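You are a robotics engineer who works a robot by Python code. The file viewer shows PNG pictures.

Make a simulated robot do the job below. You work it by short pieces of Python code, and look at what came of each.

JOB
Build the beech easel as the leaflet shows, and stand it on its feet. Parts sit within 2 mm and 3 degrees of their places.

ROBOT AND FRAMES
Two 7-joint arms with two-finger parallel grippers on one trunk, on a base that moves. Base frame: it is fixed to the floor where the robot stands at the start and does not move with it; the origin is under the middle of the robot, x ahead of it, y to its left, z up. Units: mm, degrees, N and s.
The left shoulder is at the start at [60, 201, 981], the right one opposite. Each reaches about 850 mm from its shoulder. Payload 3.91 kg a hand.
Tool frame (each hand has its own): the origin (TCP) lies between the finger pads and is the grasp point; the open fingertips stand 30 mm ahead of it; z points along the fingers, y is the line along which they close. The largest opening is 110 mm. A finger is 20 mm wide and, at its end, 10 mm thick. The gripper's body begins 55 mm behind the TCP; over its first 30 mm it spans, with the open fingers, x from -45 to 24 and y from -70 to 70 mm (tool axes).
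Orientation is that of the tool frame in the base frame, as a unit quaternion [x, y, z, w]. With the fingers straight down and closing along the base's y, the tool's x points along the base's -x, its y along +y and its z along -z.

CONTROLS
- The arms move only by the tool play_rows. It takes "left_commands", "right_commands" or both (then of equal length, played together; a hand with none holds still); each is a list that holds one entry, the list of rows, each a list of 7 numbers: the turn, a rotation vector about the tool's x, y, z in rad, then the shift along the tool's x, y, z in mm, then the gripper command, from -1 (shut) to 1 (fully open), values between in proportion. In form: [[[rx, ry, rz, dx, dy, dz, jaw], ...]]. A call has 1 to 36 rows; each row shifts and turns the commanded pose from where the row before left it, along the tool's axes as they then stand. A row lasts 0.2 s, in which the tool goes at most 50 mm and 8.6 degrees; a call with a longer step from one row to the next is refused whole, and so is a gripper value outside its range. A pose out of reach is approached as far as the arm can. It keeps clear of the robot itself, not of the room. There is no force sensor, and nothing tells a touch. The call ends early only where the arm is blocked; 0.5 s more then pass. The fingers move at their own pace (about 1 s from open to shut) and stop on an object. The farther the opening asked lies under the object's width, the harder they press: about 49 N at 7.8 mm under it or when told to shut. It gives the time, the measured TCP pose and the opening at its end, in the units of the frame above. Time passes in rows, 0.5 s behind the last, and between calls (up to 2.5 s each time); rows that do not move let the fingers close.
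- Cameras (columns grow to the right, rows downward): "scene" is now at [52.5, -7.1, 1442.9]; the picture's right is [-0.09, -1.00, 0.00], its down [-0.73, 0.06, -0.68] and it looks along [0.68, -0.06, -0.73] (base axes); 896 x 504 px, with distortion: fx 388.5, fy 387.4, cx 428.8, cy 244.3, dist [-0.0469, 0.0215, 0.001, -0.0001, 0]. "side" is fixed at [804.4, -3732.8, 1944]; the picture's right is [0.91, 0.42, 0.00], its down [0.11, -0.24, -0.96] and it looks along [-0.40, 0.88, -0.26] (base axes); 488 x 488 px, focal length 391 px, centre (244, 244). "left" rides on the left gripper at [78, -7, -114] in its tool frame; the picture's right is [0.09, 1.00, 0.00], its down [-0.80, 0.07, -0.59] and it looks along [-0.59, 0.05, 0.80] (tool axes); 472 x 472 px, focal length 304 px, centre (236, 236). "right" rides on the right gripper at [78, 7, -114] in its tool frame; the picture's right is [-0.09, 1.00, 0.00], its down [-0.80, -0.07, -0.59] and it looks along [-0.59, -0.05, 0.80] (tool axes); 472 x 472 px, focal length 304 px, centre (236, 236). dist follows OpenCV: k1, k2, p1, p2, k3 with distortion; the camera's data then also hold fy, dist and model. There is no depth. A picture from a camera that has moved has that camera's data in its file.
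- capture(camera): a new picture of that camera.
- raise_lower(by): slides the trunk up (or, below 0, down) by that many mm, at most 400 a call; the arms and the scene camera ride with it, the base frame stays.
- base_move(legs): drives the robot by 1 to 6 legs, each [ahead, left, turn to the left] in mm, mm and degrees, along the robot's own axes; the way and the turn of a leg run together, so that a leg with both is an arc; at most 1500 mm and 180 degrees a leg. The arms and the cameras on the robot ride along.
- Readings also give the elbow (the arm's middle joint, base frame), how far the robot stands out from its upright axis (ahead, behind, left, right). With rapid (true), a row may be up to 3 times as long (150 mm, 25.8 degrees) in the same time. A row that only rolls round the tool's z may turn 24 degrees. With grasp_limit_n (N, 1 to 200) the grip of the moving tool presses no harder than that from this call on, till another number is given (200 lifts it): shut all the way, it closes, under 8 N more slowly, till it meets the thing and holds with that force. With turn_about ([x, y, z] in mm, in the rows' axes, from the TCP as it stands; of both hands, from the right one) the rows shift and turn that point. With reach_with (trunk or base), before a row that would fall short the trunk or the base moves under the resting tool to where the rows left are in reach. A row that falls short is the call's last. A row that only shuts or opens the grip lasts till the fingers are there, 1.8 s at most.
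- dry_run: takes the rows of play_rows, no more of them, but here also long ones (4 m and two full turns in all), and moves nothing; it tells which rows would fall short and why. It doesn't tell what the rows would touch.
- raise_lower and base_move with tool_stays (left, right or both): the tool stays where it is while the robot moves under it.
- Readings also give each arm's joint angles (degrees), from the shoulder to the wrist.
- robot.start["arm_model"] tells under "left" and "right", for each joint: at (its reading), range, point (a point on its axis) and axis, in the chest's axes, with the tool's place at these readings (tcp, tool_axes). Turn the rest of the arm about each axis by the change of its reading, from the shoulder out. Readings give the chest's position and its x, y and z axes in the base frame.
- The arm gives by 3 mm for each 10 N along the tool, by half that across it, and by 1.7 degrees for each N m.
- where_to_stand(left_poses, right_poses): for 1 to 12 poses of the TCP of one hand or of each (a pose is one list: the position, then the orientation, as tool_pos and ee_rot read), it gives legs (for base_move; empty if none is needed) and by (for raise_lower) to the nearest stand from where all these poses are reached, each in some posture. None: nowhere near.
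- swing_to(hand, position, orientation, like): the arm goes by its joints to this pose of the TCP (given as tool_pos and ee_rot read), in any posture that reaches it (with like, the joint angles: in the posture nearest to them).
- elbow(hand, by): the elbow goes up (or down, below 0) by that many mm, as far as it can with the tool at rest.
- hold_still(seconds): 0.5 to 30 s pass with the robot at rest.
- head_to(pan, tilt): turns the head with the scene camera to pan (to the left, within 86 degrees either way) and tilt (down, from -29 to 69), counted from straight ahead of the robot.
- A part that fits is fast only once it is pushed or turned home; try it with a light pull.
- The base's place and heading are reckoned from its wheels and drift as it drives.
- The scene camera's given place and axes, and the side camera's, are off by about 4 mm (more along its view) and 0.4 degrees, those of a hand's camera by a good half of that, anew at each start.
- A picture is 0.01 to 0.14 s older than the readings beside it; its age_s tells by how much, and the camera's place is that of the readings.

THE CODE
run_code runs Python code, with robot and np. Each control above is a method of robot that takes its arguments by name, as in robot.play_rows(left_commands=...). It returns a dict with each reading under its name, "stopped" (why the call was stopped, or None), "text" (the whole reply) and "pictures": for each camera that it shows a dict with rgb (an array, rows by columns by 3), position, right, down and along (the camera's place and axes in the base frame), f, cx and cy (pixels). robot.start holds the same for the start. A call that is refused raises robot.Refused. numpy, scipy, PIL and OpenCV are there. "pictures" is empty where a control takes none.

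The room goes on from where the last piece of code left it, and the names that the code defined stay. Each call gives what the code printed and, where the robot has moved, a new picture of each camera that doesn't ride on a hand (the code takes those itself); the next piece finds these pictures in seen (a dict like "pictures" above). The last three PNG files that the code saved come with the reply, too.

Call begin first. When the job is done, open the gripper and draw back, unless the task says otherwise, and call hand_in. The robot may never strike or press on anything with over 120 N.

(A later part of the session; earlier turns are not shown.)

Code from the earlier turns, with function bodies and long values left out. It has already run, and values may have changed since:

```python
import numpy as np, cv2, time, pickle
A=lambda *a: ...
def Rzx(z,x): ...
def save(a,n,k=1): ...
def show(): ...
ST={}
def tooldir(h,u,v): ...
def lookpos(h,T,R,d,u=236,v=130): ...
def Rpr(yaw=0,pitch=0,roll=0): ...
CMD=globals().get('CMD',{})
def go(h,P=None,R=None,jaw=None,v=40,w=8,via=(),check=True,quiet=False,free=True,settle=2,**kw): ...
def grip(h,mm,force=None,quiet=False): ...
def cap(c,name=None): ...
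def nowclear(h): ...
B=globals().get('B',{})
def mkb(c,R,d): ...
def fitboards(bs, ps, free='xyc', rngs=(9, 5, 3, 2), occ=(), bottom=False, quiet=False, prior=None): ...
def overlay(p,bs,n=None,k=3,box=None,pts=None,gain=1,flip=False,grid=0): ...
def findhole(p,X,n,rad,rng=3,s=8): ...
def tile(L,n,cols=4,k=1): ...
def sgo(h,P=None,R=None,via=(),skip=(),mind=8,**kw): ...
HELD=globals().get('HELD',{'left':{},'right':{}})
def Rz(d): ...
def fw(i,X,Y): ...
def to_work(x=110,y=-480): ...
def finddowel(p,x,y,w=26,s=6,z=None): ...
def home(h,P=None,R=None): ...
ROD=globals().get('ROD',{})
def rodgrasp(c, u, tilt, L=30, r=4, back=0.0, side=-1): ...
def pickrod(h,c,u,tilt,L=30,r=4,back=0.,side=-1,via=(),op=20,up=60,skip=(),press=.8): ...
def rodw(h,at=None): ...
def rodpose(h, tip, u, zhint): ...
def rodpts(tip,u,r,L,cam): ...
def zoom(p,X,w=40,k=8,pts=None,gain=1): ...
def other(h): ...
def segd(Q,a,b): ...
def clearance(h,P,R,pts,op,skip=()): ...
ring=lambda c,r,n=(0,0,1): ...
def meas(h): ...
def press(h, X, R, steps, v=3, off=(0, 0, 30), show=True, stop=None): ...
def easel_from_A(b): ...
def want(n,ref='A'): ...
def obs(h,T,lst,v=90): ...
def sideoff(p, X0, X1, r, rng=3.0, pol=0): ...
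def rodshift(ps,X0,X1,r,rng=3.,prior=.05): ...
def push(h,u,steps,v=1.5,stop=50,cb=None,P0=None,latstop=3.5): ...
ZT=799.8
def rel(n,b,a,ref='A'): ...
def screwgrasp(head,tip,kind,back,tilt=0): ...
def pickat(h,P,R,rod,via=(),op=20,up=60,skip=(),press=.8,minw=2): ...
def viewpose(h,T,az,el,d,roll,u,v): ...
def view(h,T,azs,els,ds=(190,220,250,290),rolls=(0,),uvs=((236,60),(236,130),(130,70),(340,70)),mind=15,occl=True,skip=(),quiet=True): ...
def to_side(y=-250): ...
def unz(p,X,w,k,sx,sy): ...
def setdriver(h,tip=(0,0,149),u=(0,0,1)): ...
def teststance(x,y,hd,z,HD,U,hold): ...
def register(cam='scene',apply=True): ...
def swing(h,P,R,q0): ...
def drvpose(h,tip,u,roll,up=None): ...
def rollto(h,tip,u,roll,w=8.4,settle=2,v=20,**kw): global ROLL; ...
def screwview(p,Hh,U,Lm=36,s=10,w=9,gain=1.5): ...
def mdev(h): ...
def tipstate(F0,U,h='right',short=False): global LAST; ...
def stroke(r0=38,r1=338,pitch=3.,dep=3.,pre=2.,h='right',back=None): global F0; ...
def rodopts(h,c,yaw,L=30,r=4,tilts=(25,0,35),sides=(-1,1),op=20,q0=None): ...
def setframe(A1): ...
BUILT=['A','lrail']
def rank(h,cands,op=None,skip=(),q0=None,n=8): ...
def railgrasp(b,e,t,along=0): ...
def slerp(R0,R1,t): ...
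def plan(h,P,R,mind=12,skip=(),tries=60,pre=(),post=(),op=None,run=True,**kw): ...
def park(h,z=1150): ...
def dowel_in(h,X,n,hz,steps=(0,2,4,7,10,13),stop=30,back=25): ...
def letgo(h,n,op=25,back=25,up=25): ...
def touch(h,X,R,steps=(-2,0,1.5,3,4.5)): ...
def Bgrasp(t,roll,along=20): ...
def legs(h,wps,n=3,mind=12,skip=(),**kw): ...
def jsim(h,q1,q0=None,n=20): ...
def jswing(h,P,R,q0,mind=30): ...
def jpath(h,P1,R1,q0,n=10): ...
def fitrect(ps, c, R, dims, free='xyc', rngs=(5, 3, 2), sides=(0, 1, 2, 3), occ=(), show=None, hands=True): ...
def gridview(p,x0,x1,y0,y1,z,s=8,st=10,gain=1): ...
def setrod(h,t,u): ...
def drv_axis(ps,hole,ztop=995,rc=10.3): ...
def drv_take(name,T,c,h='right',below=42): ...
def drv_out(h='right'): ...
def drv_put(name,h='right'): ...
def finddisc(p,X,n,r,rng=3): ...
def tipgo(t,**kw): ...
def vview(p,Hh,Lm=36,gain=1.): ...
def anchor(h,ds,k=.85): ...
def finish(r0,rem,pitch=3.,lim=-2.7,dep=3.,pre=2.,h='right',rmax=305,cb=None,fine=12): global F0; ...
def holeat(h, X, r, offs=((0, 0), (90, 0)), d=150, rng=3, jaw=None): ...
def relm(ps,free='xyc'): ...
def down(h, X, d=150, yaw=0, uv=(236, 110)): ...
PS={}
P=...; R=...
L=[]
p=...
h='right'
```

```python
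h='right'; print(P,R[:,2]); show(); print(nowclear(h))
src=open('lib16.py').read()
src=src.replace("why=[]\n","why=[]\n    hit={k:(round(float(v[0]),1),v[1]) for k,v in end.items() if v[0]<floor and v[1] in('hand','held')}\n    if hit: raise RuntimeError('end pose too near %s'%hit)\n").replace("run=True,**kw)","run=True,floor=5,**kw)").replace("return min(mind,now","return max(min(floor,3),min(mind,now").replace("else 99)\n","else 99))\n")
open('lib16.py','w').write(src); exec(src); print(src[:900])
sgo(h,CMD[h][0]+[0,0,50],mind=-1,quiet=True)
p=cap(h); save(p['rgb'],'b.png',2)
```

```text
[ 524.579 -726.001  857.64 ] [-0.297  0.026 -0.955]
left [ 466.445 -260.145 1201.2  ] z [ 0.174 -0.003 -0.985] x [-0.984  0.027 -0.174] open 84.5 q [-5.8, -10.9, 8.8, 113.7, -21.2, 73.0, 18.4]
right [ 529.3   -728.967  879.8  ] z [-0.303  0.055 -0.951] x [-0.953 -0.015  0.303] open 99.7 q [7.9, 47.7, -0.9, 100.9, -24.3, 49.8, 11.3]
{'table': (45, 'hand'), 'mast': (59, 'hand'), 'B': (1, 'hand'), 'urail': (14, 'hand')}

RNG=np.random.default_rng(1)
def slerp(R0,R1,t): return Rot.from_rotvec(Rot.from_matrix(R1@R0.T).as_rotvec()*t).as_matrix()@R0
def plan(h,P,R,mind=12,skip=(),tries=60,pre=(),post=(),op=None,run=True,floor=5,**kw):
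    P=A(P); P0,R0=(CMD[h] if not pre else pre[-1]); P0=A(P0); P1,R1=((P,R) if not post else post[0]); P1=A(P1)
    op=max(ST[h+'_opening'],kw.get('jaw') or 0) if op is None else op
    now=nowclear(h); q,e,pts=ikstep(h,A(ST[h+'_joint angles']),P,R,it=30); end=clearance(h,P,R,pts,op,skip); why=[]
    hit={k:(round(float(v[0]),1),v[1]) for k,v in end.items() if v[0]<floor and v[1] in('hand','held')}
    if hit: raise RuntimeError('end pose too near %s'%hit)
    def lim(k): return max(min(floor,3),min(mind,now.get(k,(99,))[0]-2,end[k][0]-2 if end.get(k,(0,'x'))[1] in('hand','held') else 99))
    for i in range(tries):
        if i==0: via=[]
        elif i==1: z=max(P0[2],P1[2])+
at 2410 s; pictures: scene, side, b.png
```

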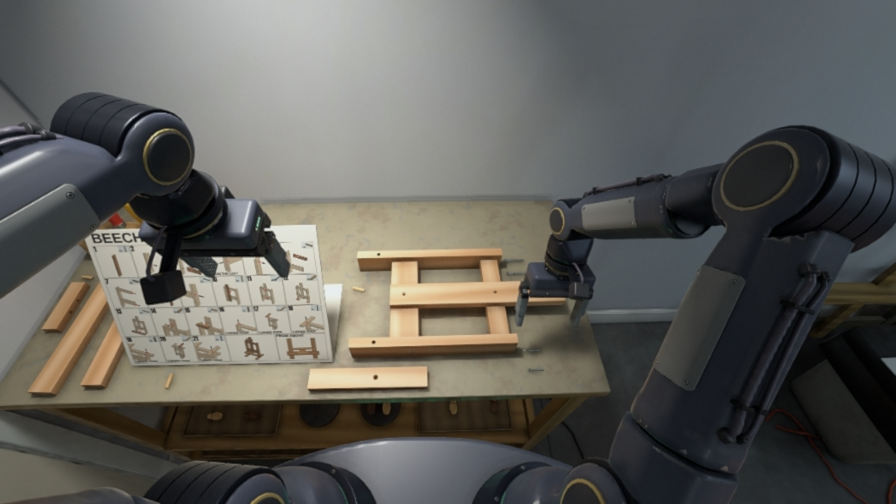

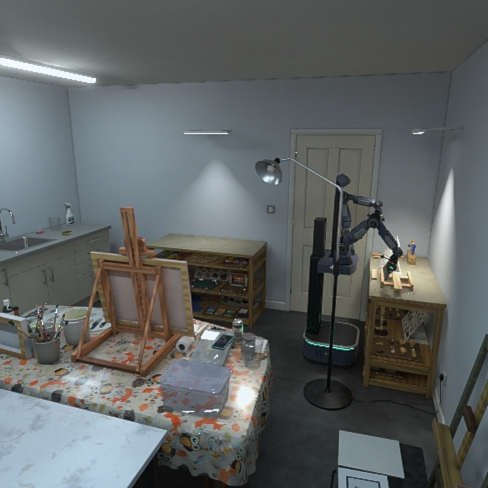

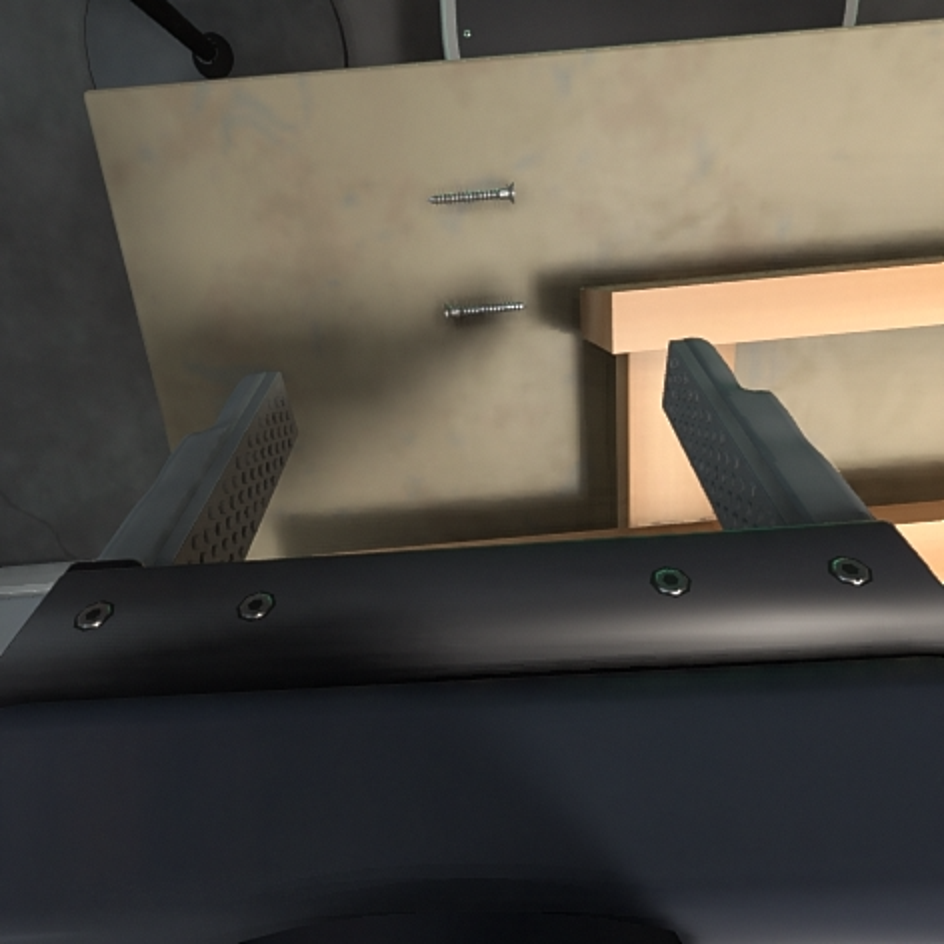

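```python
h='right'; pW=p
save(gridview(p,445,525,-750,-690,ZT+3,s=14,gain=1.3),'a.png')
fitboards([B[n] for n in BUILT],[p],'xyc',rngs=(5,3,2))
for y in (-648,-447.5):
    P,R=down(h,A(619,y,853.3),190,0,(236,130)); plan(h,P,R,mind=12,jaw=100); PS[y]=cap(h)
for y,p in PS.items():
    f,m=relm([p]); X,r,sc,a=findhole(p,[619,y,853.3],[0,0,1],4.2); print(X,r,sc)
tile([gridview(p,609,629,y-10,y+10,853.3,s=24,gain=1.1) for y,p in PS.items()],'b.png',2)
```

```text
fit xyc [ 0.11 -1.36 -0.13] n 74 inl 0.93 c [ 728.9 -509.   827.6] d [339.4  56.   20. ] ax [-0.001 -1.     0.   ]
plan right try 0 {'mast': (28, 'hand')}
plan right try 0 {'mast': (28, 'hand')}
lower [-1.07  0.49  0.  ] upper [-0.32  0.79  0.  ] frame [ 0.4 -0.7  0. ]
[ 618.875 -647.875  853.3  ] 4.0 0.2687721718074338
lower [-0.52  0.24  0.  ] upper [0.   0.54 0.  ] frame [-0.   0.1  0. ]
[ 618.625 -447.5    853.3  ] 4.200000000000001 0.233171548644868
at 2414 s; pictures: scene, side, a.png, b.png
```

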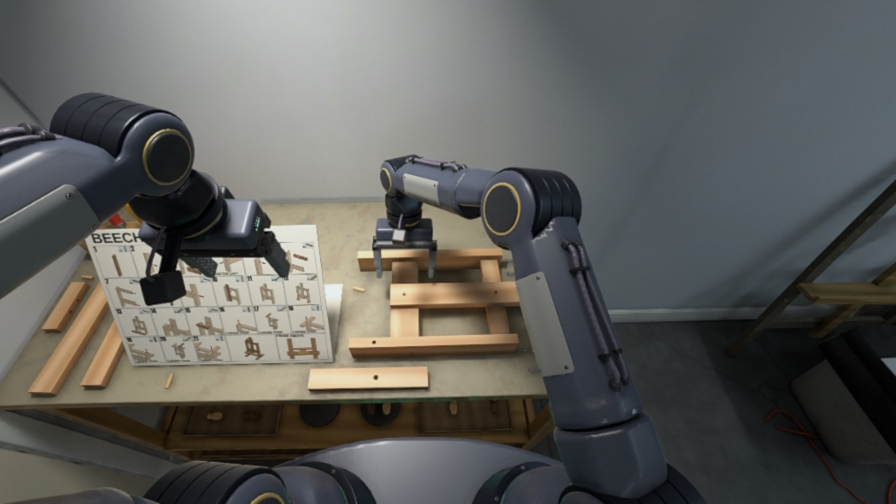

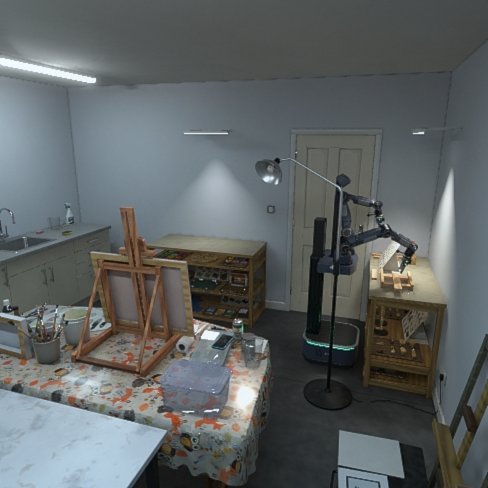

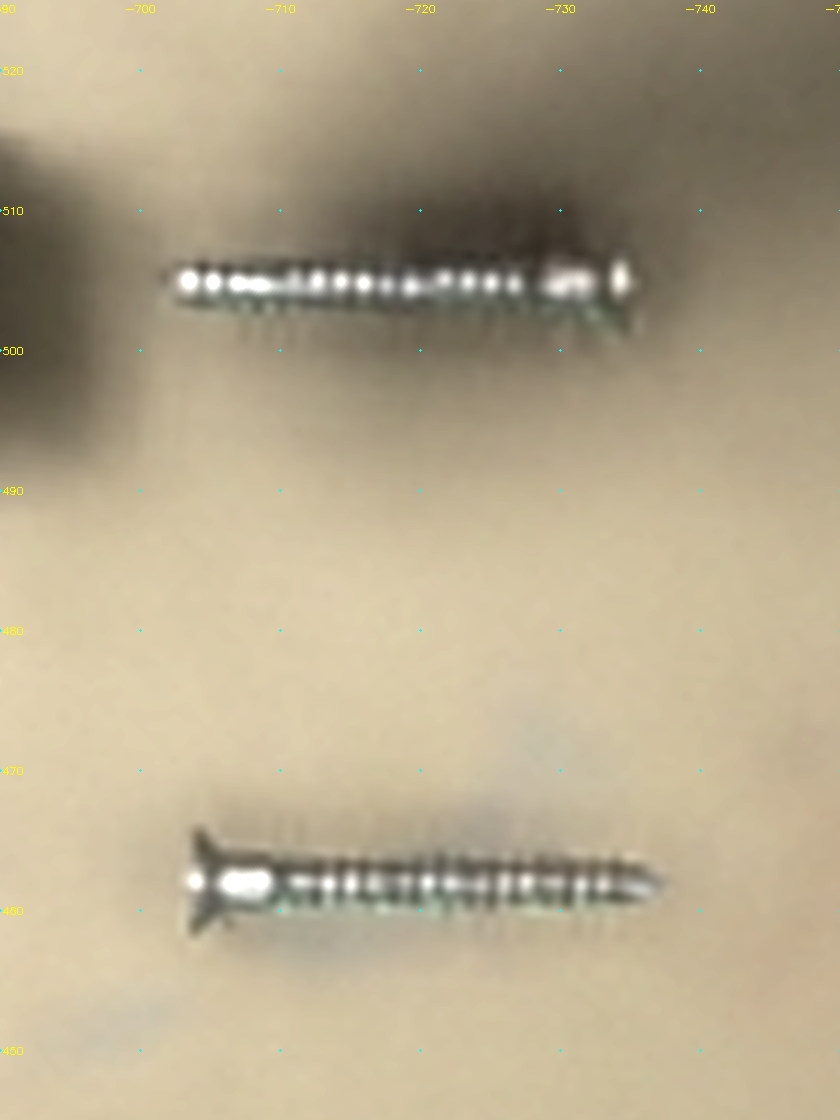

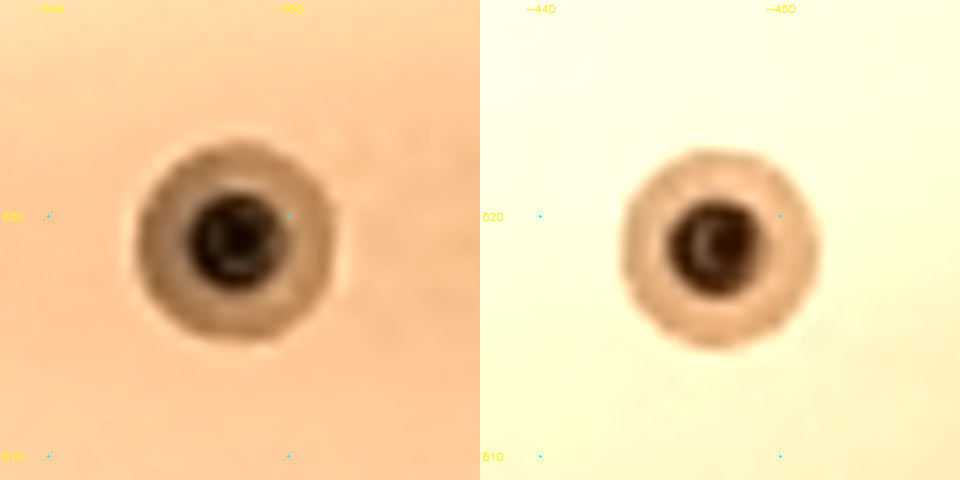

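```python
h='right'; HU=A(619.1,-647.8,853.3); HL=A(618.55,-447.65,853.3)
P,R,rod=screwgrasp((462.1,-702.9),(461.9,-737.3),'W',3.5,20)
rank(h,[('pick',P,R)],op=20,skip=['table'],q0=A(ST['right_joint angles']))
ROD[h]=rod
rank(h,[((y,hh[1]),*rodpose(h,hh,[0,0,-1],Rz(y)@A(1,0,0))) for hh in (HU,HL) for y in (50,65,80,95)],op=5,q0=[-30,60,0,90,30,0,100])
plan(h,P+[0,0,60],R,jaw=20); pickat(h,P,R,rod); show()
p=cap(h); t,u=rodw(h); save(zoom(p,t-u*15,50,8,pts=rodpts(t,u,2,35,p)),'a.png')
```

```text
right pick 0.0 {'B': (11, 'hand'), 'urail': (36, 'hand'), 'mast': (65, 'hand')} [-38, 67, -38, 125, -26, 7, 132] [433, -554, 1324]
right (50, np.float64(-647.8)) 0.0 {'mast': (13, 'hand'), 'B': (13, 'hand'), 'lamp': (26, 'upper')} [72, 76, 54, 112, -6, 6, 75] [275, -1006, 1104]
right (65, np.float64(-647.8)) 0.0 {'mast': (13, 'hand'), 'urail': (29, 'hand'), 'B': (31, 'hand')} [50, 61, 27, 101, 46, 36, 33] [367, -955, 1213]
right (80, np.float64(-647.8)) 0.0 {'mast': (13, 'hand'), 'urail': (29, 'hand'), 'B': (56, 'hand')} [36, 61, 12, 89, 41, 56, 37] [416, -908, 1230]
right (95, np.float64(-647.8)) 0.0 {'mast': (13, 'hand'), 'urail': (29, 'hand'), 'A': (65, 'hand')} [29, 65, 7, 75, 33, 72, 41] [446, -879, 1216]
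right (50, np.float64(-447.65)) 0.0 {'mast': (13, 'hand'), 'B': (13, 'hand'), 'lrail': (29, 'hand')} [4, 68, 8, 116, -38, -49, 154] [494, -755, 1248]
right (65, np.float64(-447.65)) 0.0 {'mast': (13, 'hand'), 'B': (13, 'hand'), 'lrail': (29, 'hand')} [40, 82, 46, 108, -30, -5, 107] [433, -909, 1103]
right (80, np.float64(-447.65)) 0.0 {'mast': (13, 'hand'), 'B': (19, 'hand'), 'lrail': (29, 'hand')} [27, 73, 31, 97, 44, 24, 38] [466, -864, 1176]
right (95, np.float64(-447.65)) 0.0 {'mast': (13, 'hand'), 'A': (26, 'hand'), 'lrail': (29, 'hand')} [11, 71, 11, 84, 47, 50, 40] [495, -785, 1219]
plan right try 1 {'B': (29, 'hand')}
pick dev [-0.5 -0.5  0.7] width 2.0 2.1
left [ 466.265 -260.622 1200.4  ] z [ 0.174 -0.005 -0.985] x [-0.984  0.027 -0.174] open 84.5 q [-5.8, -10.8, 8.7, 113.9, -21.2, 72.7, 18.4]
right [ 462.236 -703.493  891.7  ] z [-0.004 -0.344 -0.939] x [ 0.009  0.939 -0.344] open 2.1 q [-41.9, 54.1, -40.0, 127.9, -27.0, 16.8, 128.2]
at 2424 s; pictures: scene, side, a.png
```

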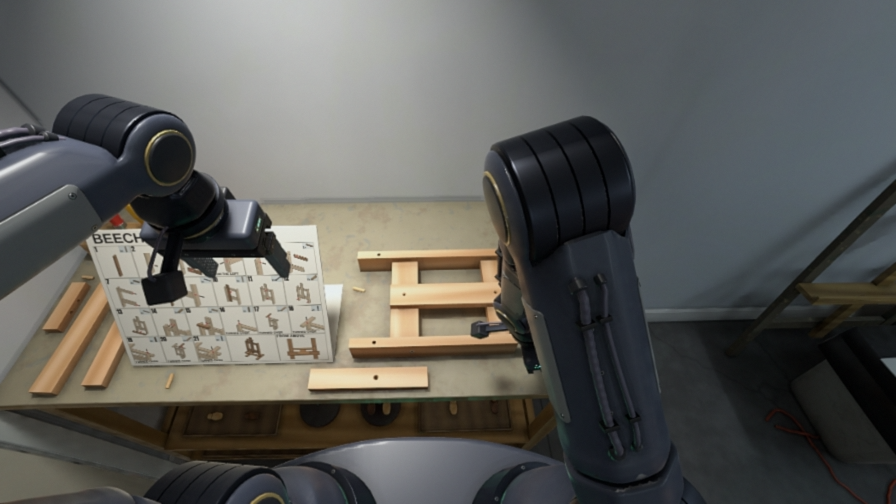

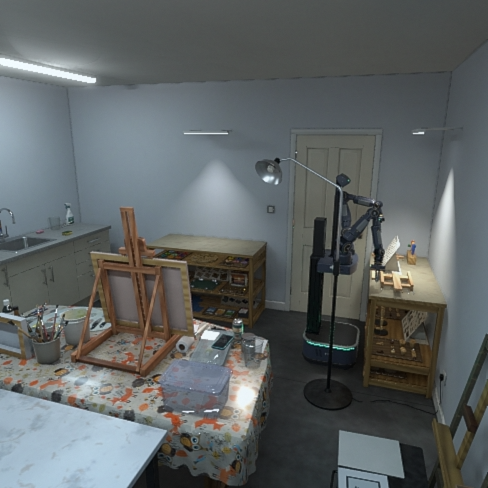

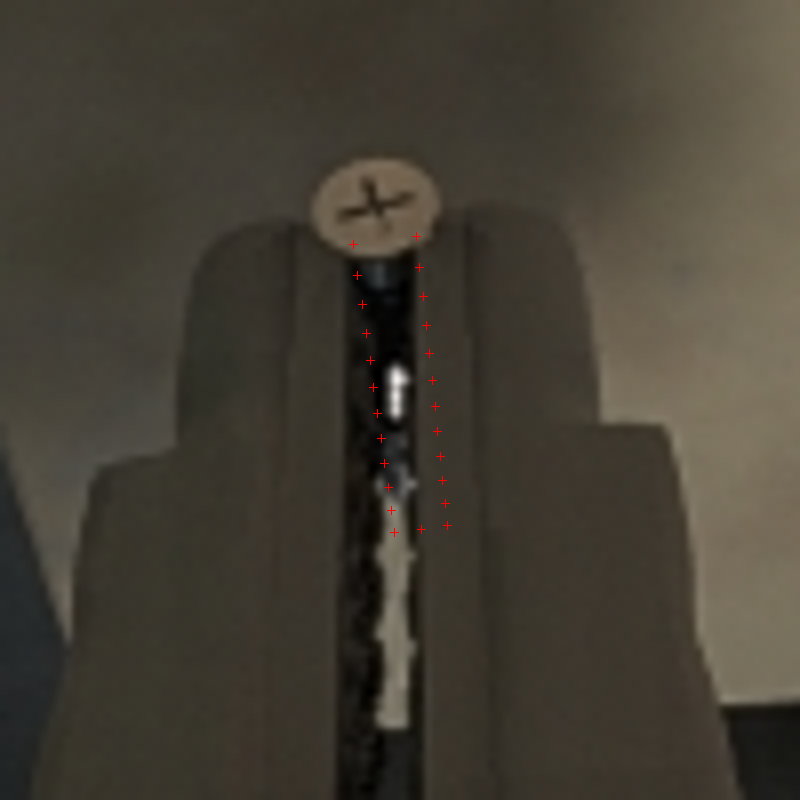

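```python
h='right'; hz=Rz(85)@A(1,0,0)
Pi,Ri=rodpose(h,HU+[0,0,30],[0,0,-1],hz)
sgo(h,CMD[h][0]+[20,0,90],quiet=True)
w=plan(h,Pi,Ri,run=False,pre=[(A(560,-700,1000),Rpr(-90,-20))],post=[(Pi+[0,0,50],Ri)]); legs(h,w,2)
show()
```

```text
plan right try 0 {}
[-25.2, 28.1, -28.5, 116.4, -11.1, 38.9, 96.4] [ 325. -726. 1438.] {}
[-3.9, 28.9, -14.8, 106.3, 9.4, 46.7, 72.5] [ 342. -780. 1419.] {}
[15.2, 37.2, -3.0, 99.1, 30.1, 54.3, 52.4] [ 377. -831. 1370.] {}
[27.5, 50.3, 5.6, 89.7, 42.9, 65.7, 41.8] [ 411. -877. 1298.] {}
[28.2, 53.6, 5.4, 88.5, 42.8, 64.7, 39.8] [ 417. -879. 1282.] {}
right at [ 614.8 -674.2  915.9] err [-1.9  1.3 -1.7] rot [ 0.2  0.1 -0.3] open 2.6 elb [ 427. -882. 1259.] DEVIATES
[29.3, 57.2, 5.4, 87.2, 43.2, 63.6, 37.5] [ 427. -882. 1259.] {'mast': (41, 'hand')}
left [ 466.055 -261.905 1201.   ] z [ 0.174 -0.003 -0.985] x [-0.984  0.027 -0.174] open 84.5 q [-5.8, -10.9, 8.7, 114.0, -21.2, 72.7, 18.4]
right [ 614.782 -674.162  915.9  ] z [ 0.085  0.912 -0.401] x [0.039 0.399 0.916] open 2.6 q [29.3, 57.2, 5.4, 87.2, 43.2, 63.6, 37.5]
at 2432 s; pictures: scene, side
```

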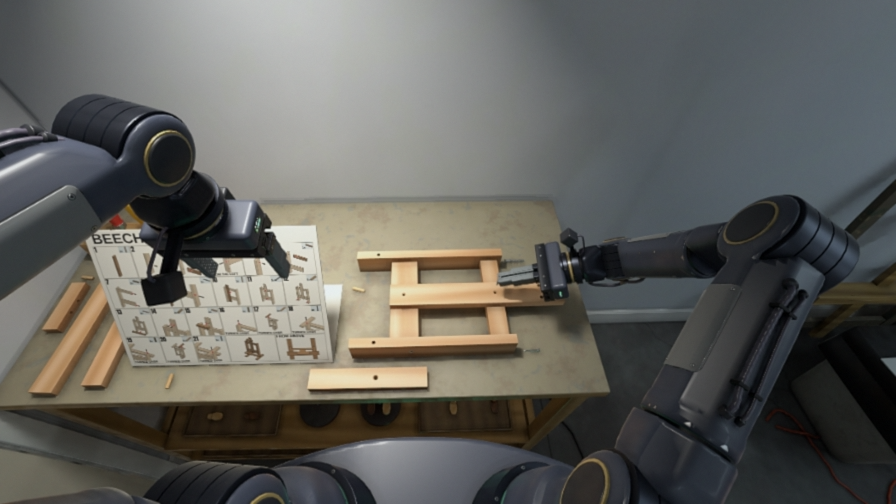

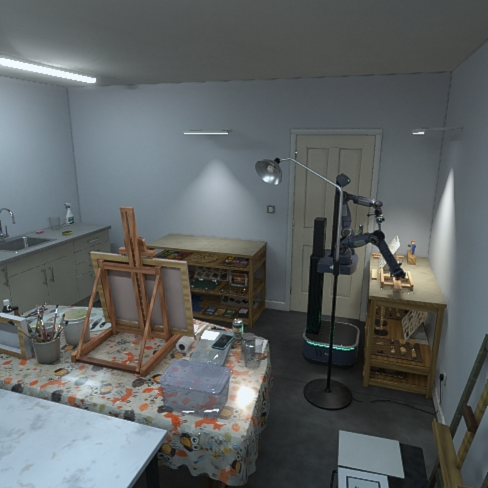

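```python
h='right'; anchor(h,[mdev(h),mdev(h)],.7)
go(h,*rodpose(h,HU+[0,0,8],[0,0,-1],hz),v=8,free=False); print(mdev(h)[:3])
T=HU+[0,0,15]
p1=view('left',T,[-20,-30,-10,-40],[30,40,50],ds=(170,200,230,260),uvs=((236,130),(236,60)),rolls=(0,180))
p2=view('left',T,[-100,-110,-90,-120],[30,40,50],ds=(170,200,230,260),uvs=((236,130),(236,60)),rolls=(0,180))
t,u=rodw(h)
tile([zoom(p,T,50,8,pts=np.vstack([rodpts(t,u,2,35,p),HU])) for p in (p1,p2)],'a.png',2)
```

```text
right at [ 617.2 -675.5  897.3] err [ 0.5 -0.1  1.7] rot [0.2 0.1 0.4] open 2.6 elb [ 434. -887. 1243.] 
[1.212 0.206 1.373]
view left d 200 az -20 el 30 roll 0 (236, 60) {'ohand': (23, 'hand')}
view left d 170 az -100 el 30 roll 0 (236, 60) {}
at 2441 s; pictures: scene, side, a.png
```

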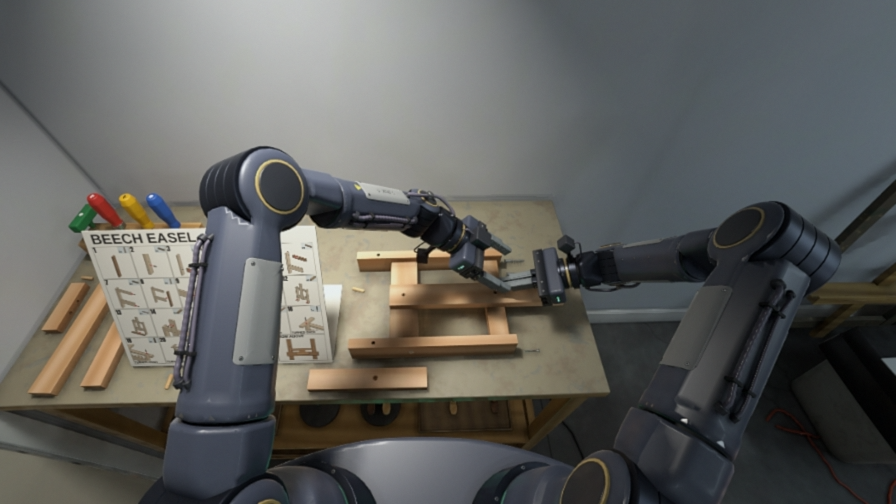

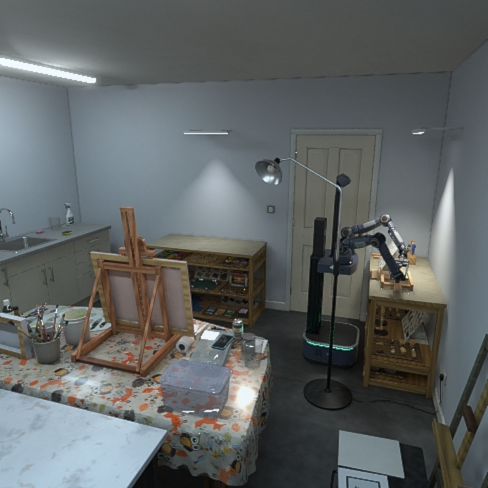

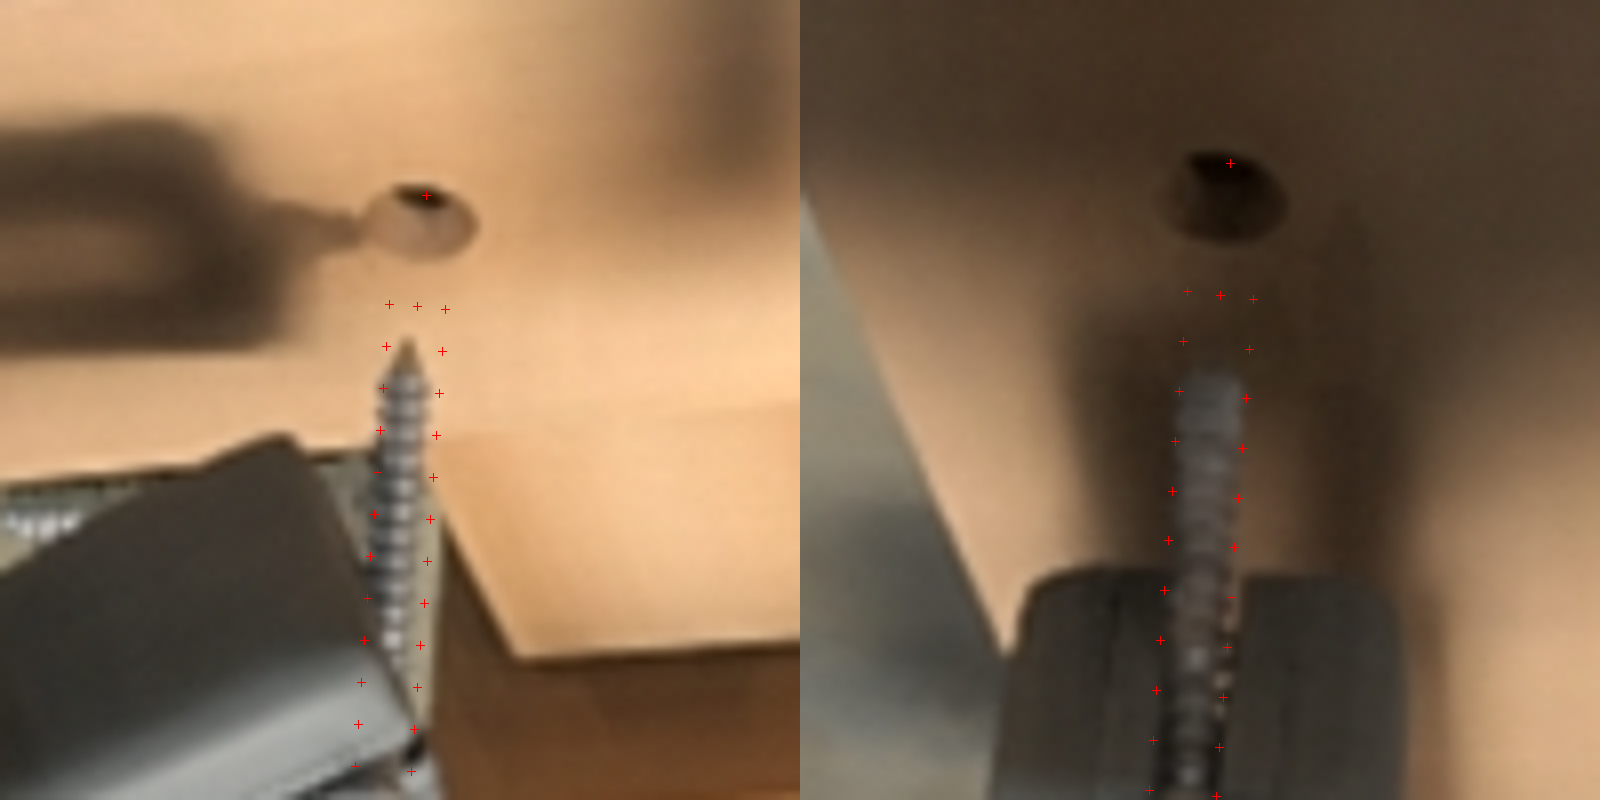

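```python
h='right'
HU[2]=HL[2]=855.3; B['mast']=mkb([619.1,-607.6,846.3],B['mast']['R'],[380.6,52,18])
t,u=rodw(h); setrod(h,t+[0,0,2.0],u); L=[]
for s in (3,-1,-5,-9):
    go(h,*rodpose(h,HU+[0,0,s],[0,0,-1],hz),v=2,free=False,quiet=True); p=cap('left'); L.append(zoom(p,HU+[0,0,10],40,6,gain=1.6)); print(s,mdev(h)[:3].round(1),nowclear(h))
tile(L,'a.png',4)
```

```text
3 [ 0.6 -0.3  0.6] {'table': (71, 'hand'), 'mast': (15, 'hand'), 'B': (67, 'hand'), 'urail': (33, 'hand'), 'ohand': (35, 'hand')}
-1 [0.6 0.6 0.9] {'table': (67, 'hand'), 'A': (80, 'hand'), 'mast': (11, 'hand'), 'B': (65, 'hand'), 'urail': (29, 'hand'), 'ohand': (38, 'hand')}
-5 [-0.   0.   0.8] {'table': (62, 'hand'), 'A': (80, 'hand'), 'mast': (7, 'hand'), 'B': (63, 'hand'), 'urail': (25, 'hand'), 'ohand': (41, 'hand')}
-9 [0.1 1.1 1.4] {'table': (59, 'hand'), 'A': (78, 'hand'), 'mast': (4, 'hand'), 'B': (60, 'hand'), 'urail': (22, 'hand'), 'ohand': (43, 'hand')}
at 2445 s; pictures: scene, side, a.png
```

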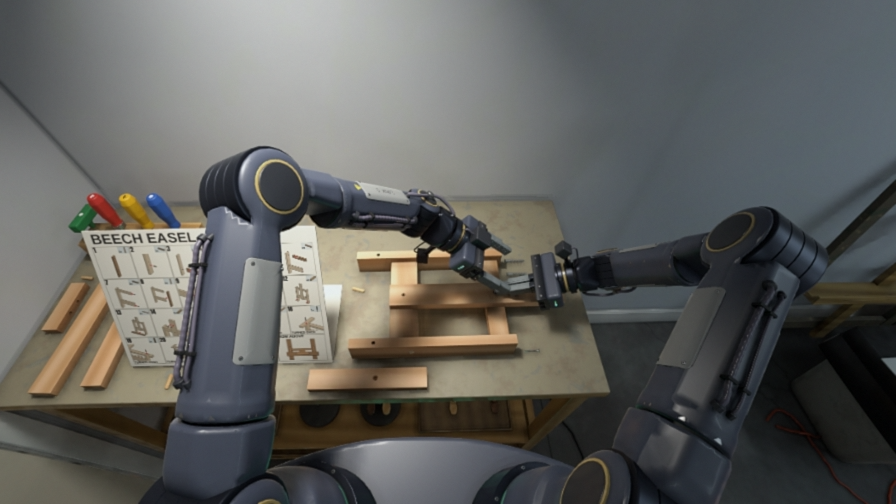

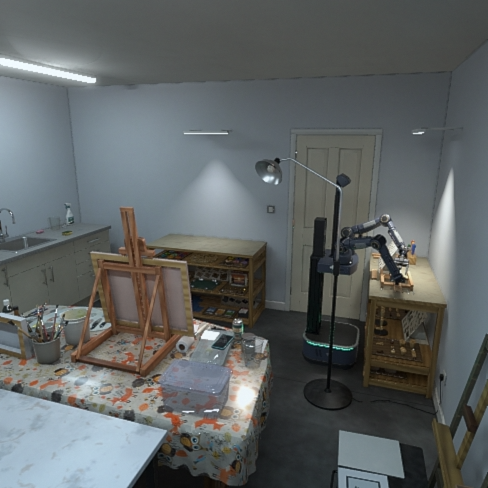

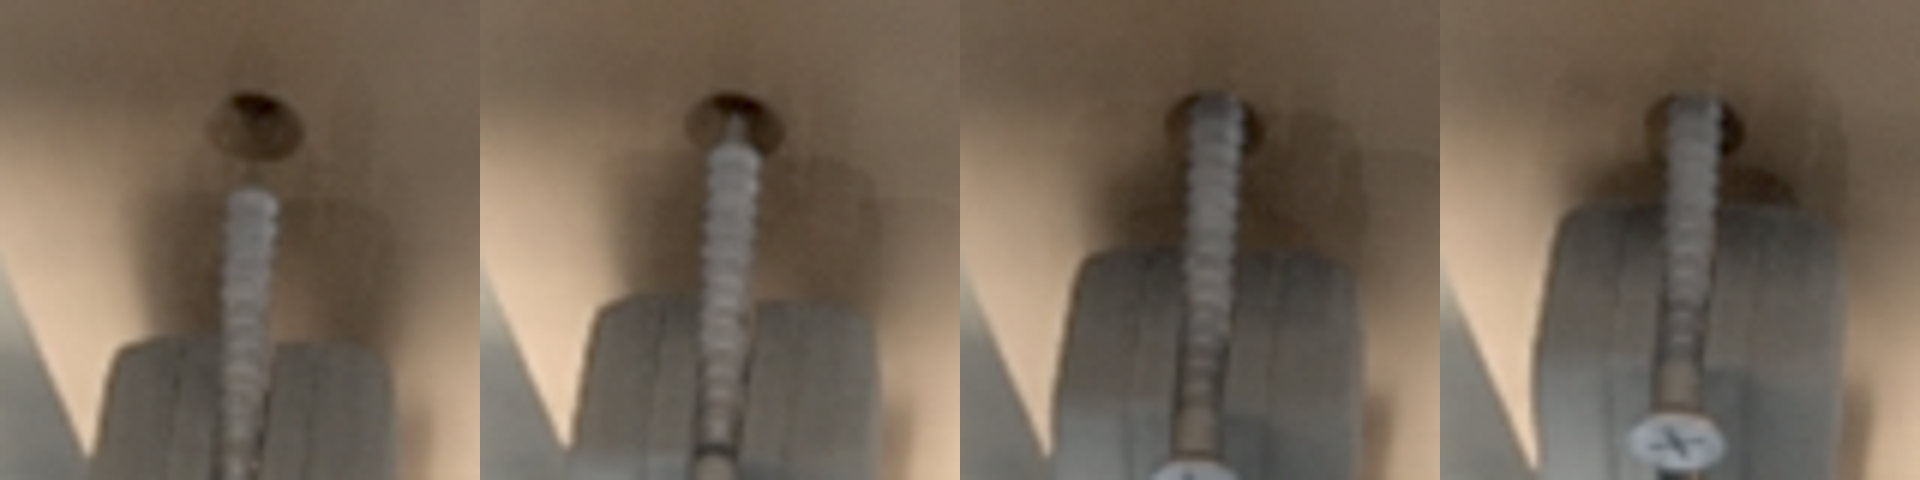

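```python
h='right'; L=[]
go(h,*rodpose(h,HU+[0,0,-10.5],[0,0,-1],hz),v=2,free=False,quiet=True)
grip(h,14); p=cap('left'); L.append(zoom(p,HU+[0,0,10],40,8,gain=1.6))
letgo(h,[0,0,1],op=25,back=30,up=15); p=cap('left'); L.append(zoom(p,HU+[0,0,10],40,8,gain=1.6,pts=[HU+[0,0,k] for k in (0,5,10,15,20,25)]))
tile(L,'a.png',4)
```

```text
right opening 14.3 dev [0.9 0.7 1.4] [ 0.2 -0.3  0.2]
at 2450 s; pictures: scene, side, a.png
```

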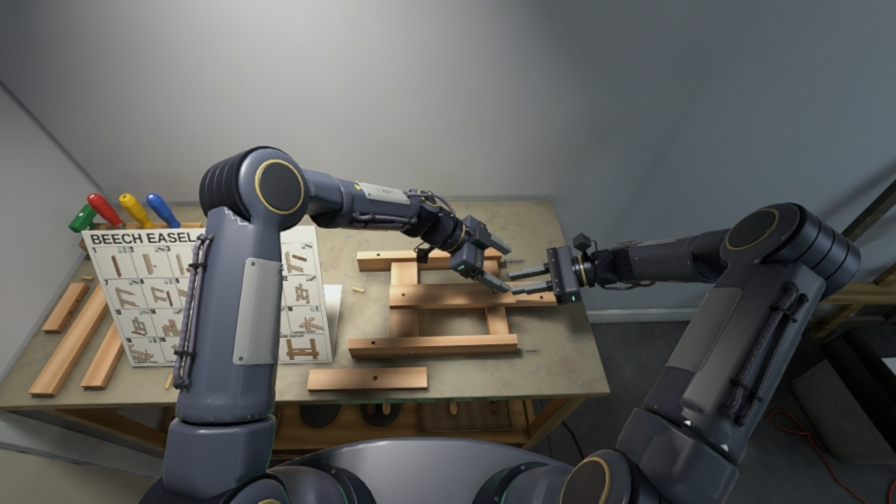

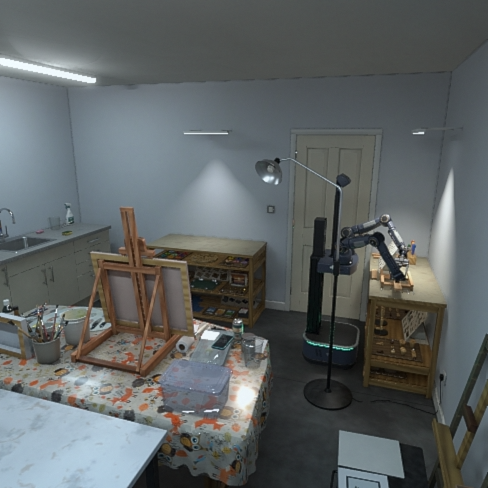

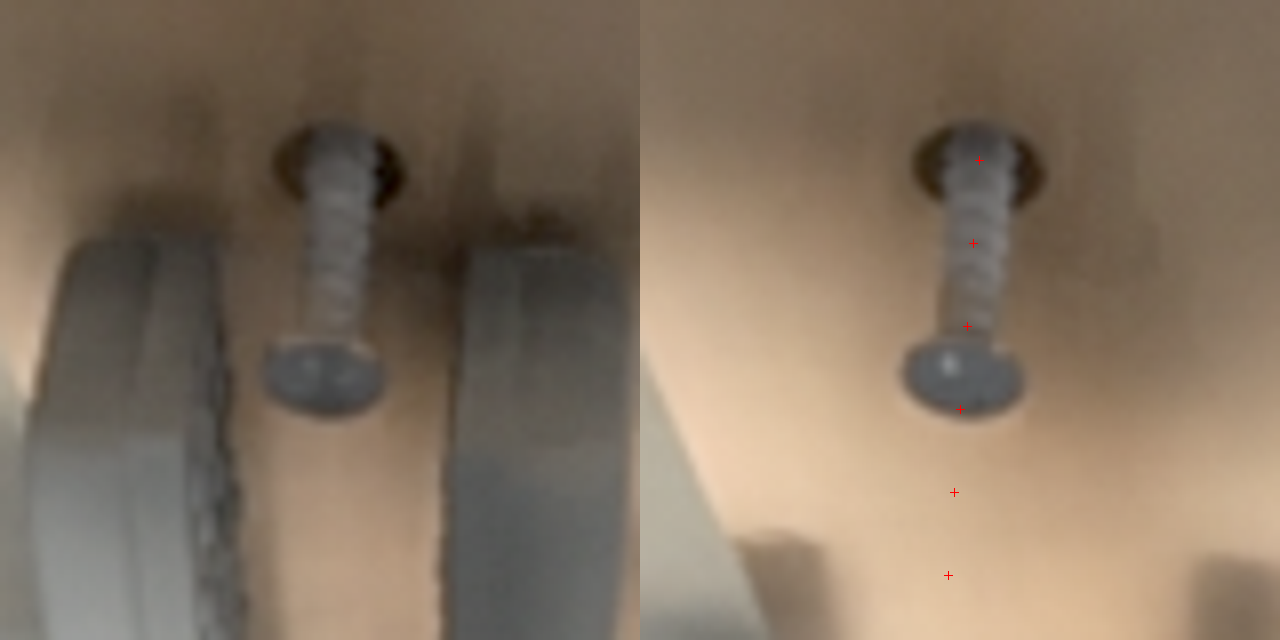

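```python
h='right'
B['sU']=mkb(HU+[0,0,7],np.eye(3),(9,9,14))
plan('left',[560,-420,1080],Rpr(-40,15))
P,R,rod=screwgrasp((505.0,-735.5),(504.6,-701.3),'W',3.5,20)
w=plan(h,P+[0,0,70],R,run=False,pre=[(CMD[h][0]+[0,-10,70],CMD[h][1]),(A(560,-730,1000),Rpr(80,40)@Rz(90))],op=20); 
legs(h,w,2,jaw=20)
p=cap(h); a=gridview(p,490,520,-745,-695,ZT+3,s=14,gain=1.5); save(a,'a.png')
```

```text
plan left try 0 {}
plan right try 0 {}
[30.7, 53.7, 4.1, 85.7, 41.1, 68.7, 39.3] [ 412. -890. 1276.] {}
[30.0, 49.1, 4.2, 86.8, 41.0, 71.0, 42.3] [ 399. -883. 1300.] {}
[30.0, 40.6, 8.3, 93.0, 26.6, 64.1, 9.3] [ 368. -881. 1344.] {}
[34.2, 29.6, 15.1, 105.4, 17.3, 49.1, -25.5] [ 319. -876. 1379.] {}
[37.6, 35.0, 21.3, 107.3, -2.9, 45.8, -60.2] [ 332. -893. 1355.] {}
[37.5, 37.8, 22.2, 116.3, -27.1, 31.6, -88.4] [ 339. -898. 1343.] {'B': (41, 'hand')}
at 2460 s; pictures: scene, side, a.png
```

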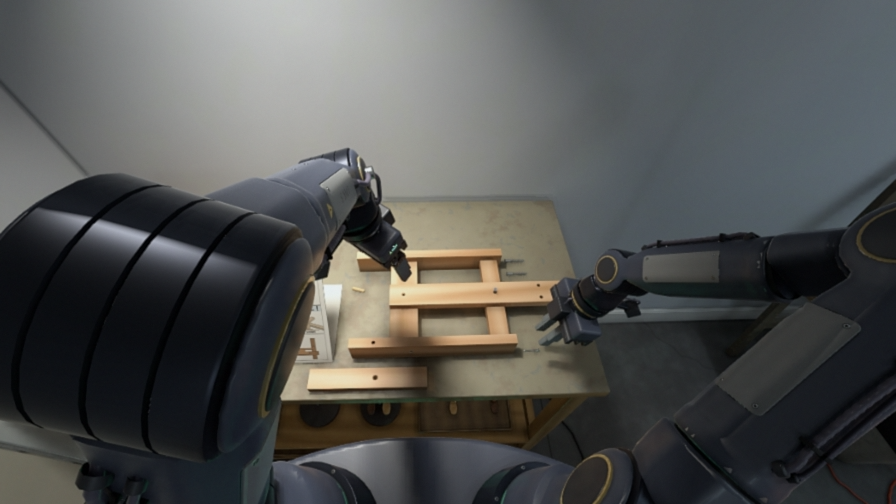

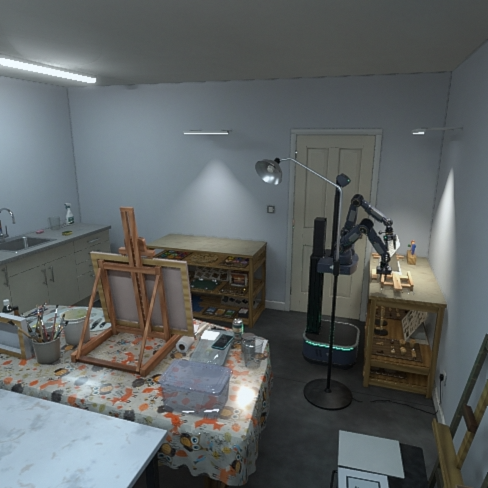

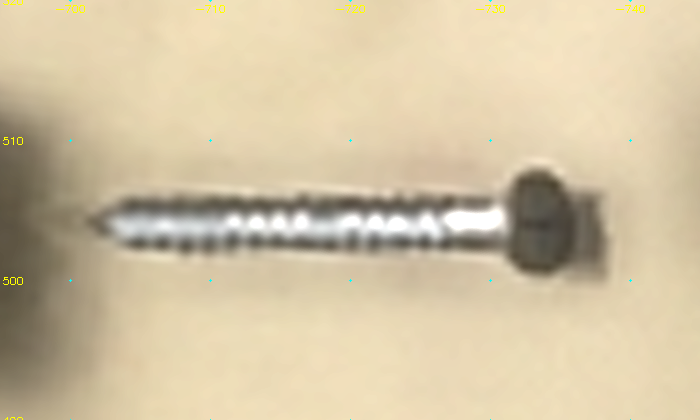

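```python
h='right'; anchor(h,[mdev(h),mdev(h)],.6)
P,R,rod=screwgrasp((504.3,-734.7),(504.2,-700.2),'W',3.8,20)
pickat(h,P,R,rod,up=70)
p=cap(h); t,u=rodw(h); save(zoom(p,t-u*15,50,8,pts=rodpts(t,u,2,35,p)),'a.png')
hz=Rz(85)@A(1,0,0); Pi,Ri=rodpose(h,HL+[0,0,30],[0,0,-1],hz)
plan('left',[500,-290,1150],Rpr(-10,10))
w=plan(h,Pi,Ri,run=False,pre=[(A(560,-730,1000),Rpr(80,40)@Rz(90))],post=[(Pi+[0,-60,50],Ri)]); legs(h,w,2)
```

```text
pick dev [-0.   0.   1.4] width 2.4 2.4
plan left try 0 {}
plan right try 0 {}
[37.2, 35.0, 21.1, 107.4, -3.0, 45.4, -59.4] [ 333. -892. 1356.] {}
[35.0, 29.7, 16.1, 105.6, 16.7, 48.6, -24.8] [ 314. -877. 1379.] {}
[22.8, 41.9, 11.9, 100.2, 30.2, 51.6, 13.3] [ 383. -859. 1341.] {}
[17.4, 53.7, 13.8, 98.5, 51.8, 46.5, 41.3] [ 440. -836. 1294.] {}
[16.0, 59.0, 15.4, 97.3, 53.9, 42.0, 38.4] [ 460. -828. 1273.] {}
[14.6, 64.6, 17.1, 95.6, 56.1, 37.7, 35.4] [ 475. -814. 1247.] {'mast': (42, 'hand')}
at 2476 s; pictures: scene, side, a.png
```

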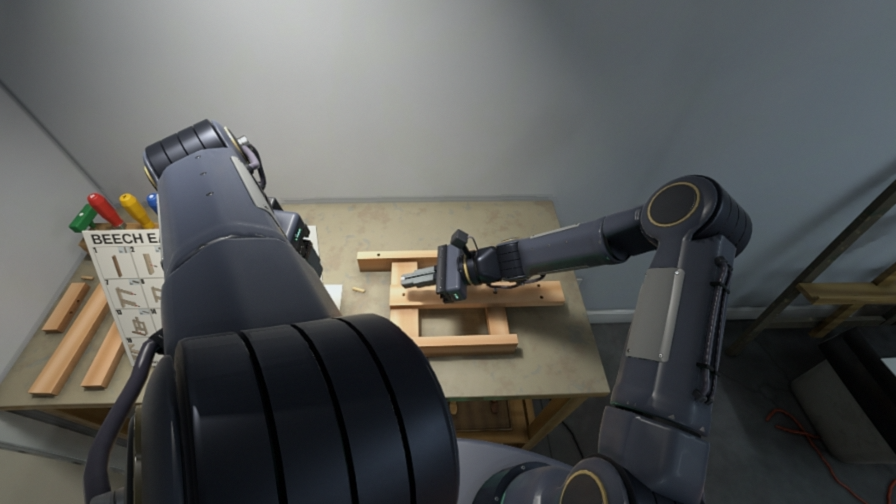

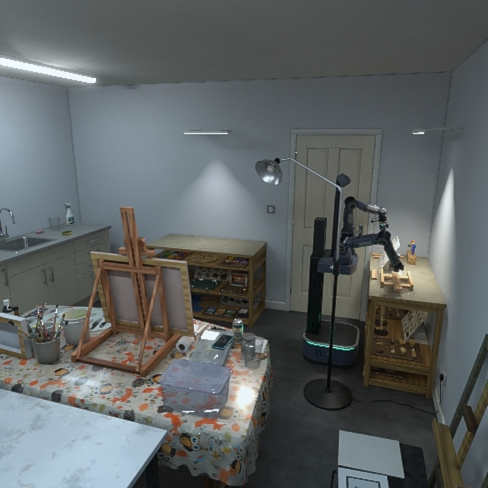

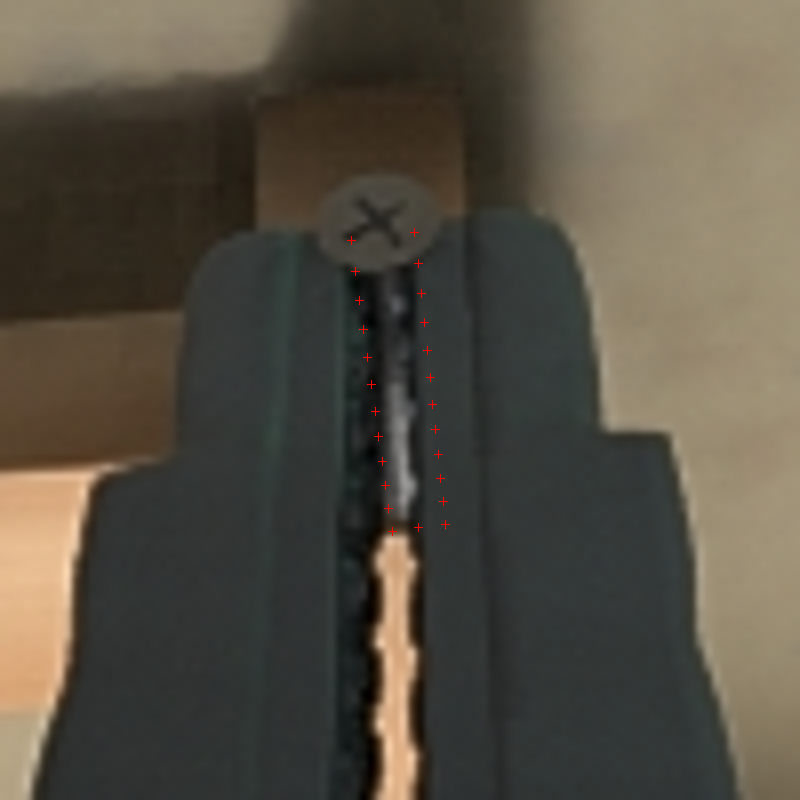

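```python
h='right'; anchor(h,[mdev(h),mdev(h)],.6)
go(h,*rodpose(h,HL+[0,0,7],[0,0,-1],hz),v=8,free=False); print(mdev(h)[:3])
home('left'); T=HL+[0,0,15]
p1=view('left',T,[-10,-20,0,-30,10],[30,40,50],ds=(200,230,260),uvs=((236,130),(236,60)),rolls=(0,180))
p2=view('left',T,[-110,-100,-120,-130,-90],[35,45,55],ds=(170,200,230,260),uvs=((236,130),(236,60)),rolls=(0,180))
t,u=rodw(h)
tile([zoom(p,T,50,8,pts=np.vstack([rodpts(t,u,2,35,p),HL]),gain=1.3) for p in (p1,p2)],'a.png',2)
```

```text
right at [ 616.6 -475.1  895.2] err [ 0.4  0.2 -1.1] rot [-0.1  0.1  0. ] open 2.4 elb [ 479. -814. 1222.] 
[ 0.418 -0.729 -1.27 ]
left home None [-13.7, -3.0, 3.1, 118.7, -24.7, 62.4, 26.4]
view left d 200 az -10 el 30 roll 0 (236, 60) {'ohand': (20, 'hand')}
view left d 170 az -100 el 55 roll 0 (236, 130) {'leaflet': (19, 'hand'), 'ohand': (19, 'hand')}
at 2489 s; pictures: scene, side, a.png
```

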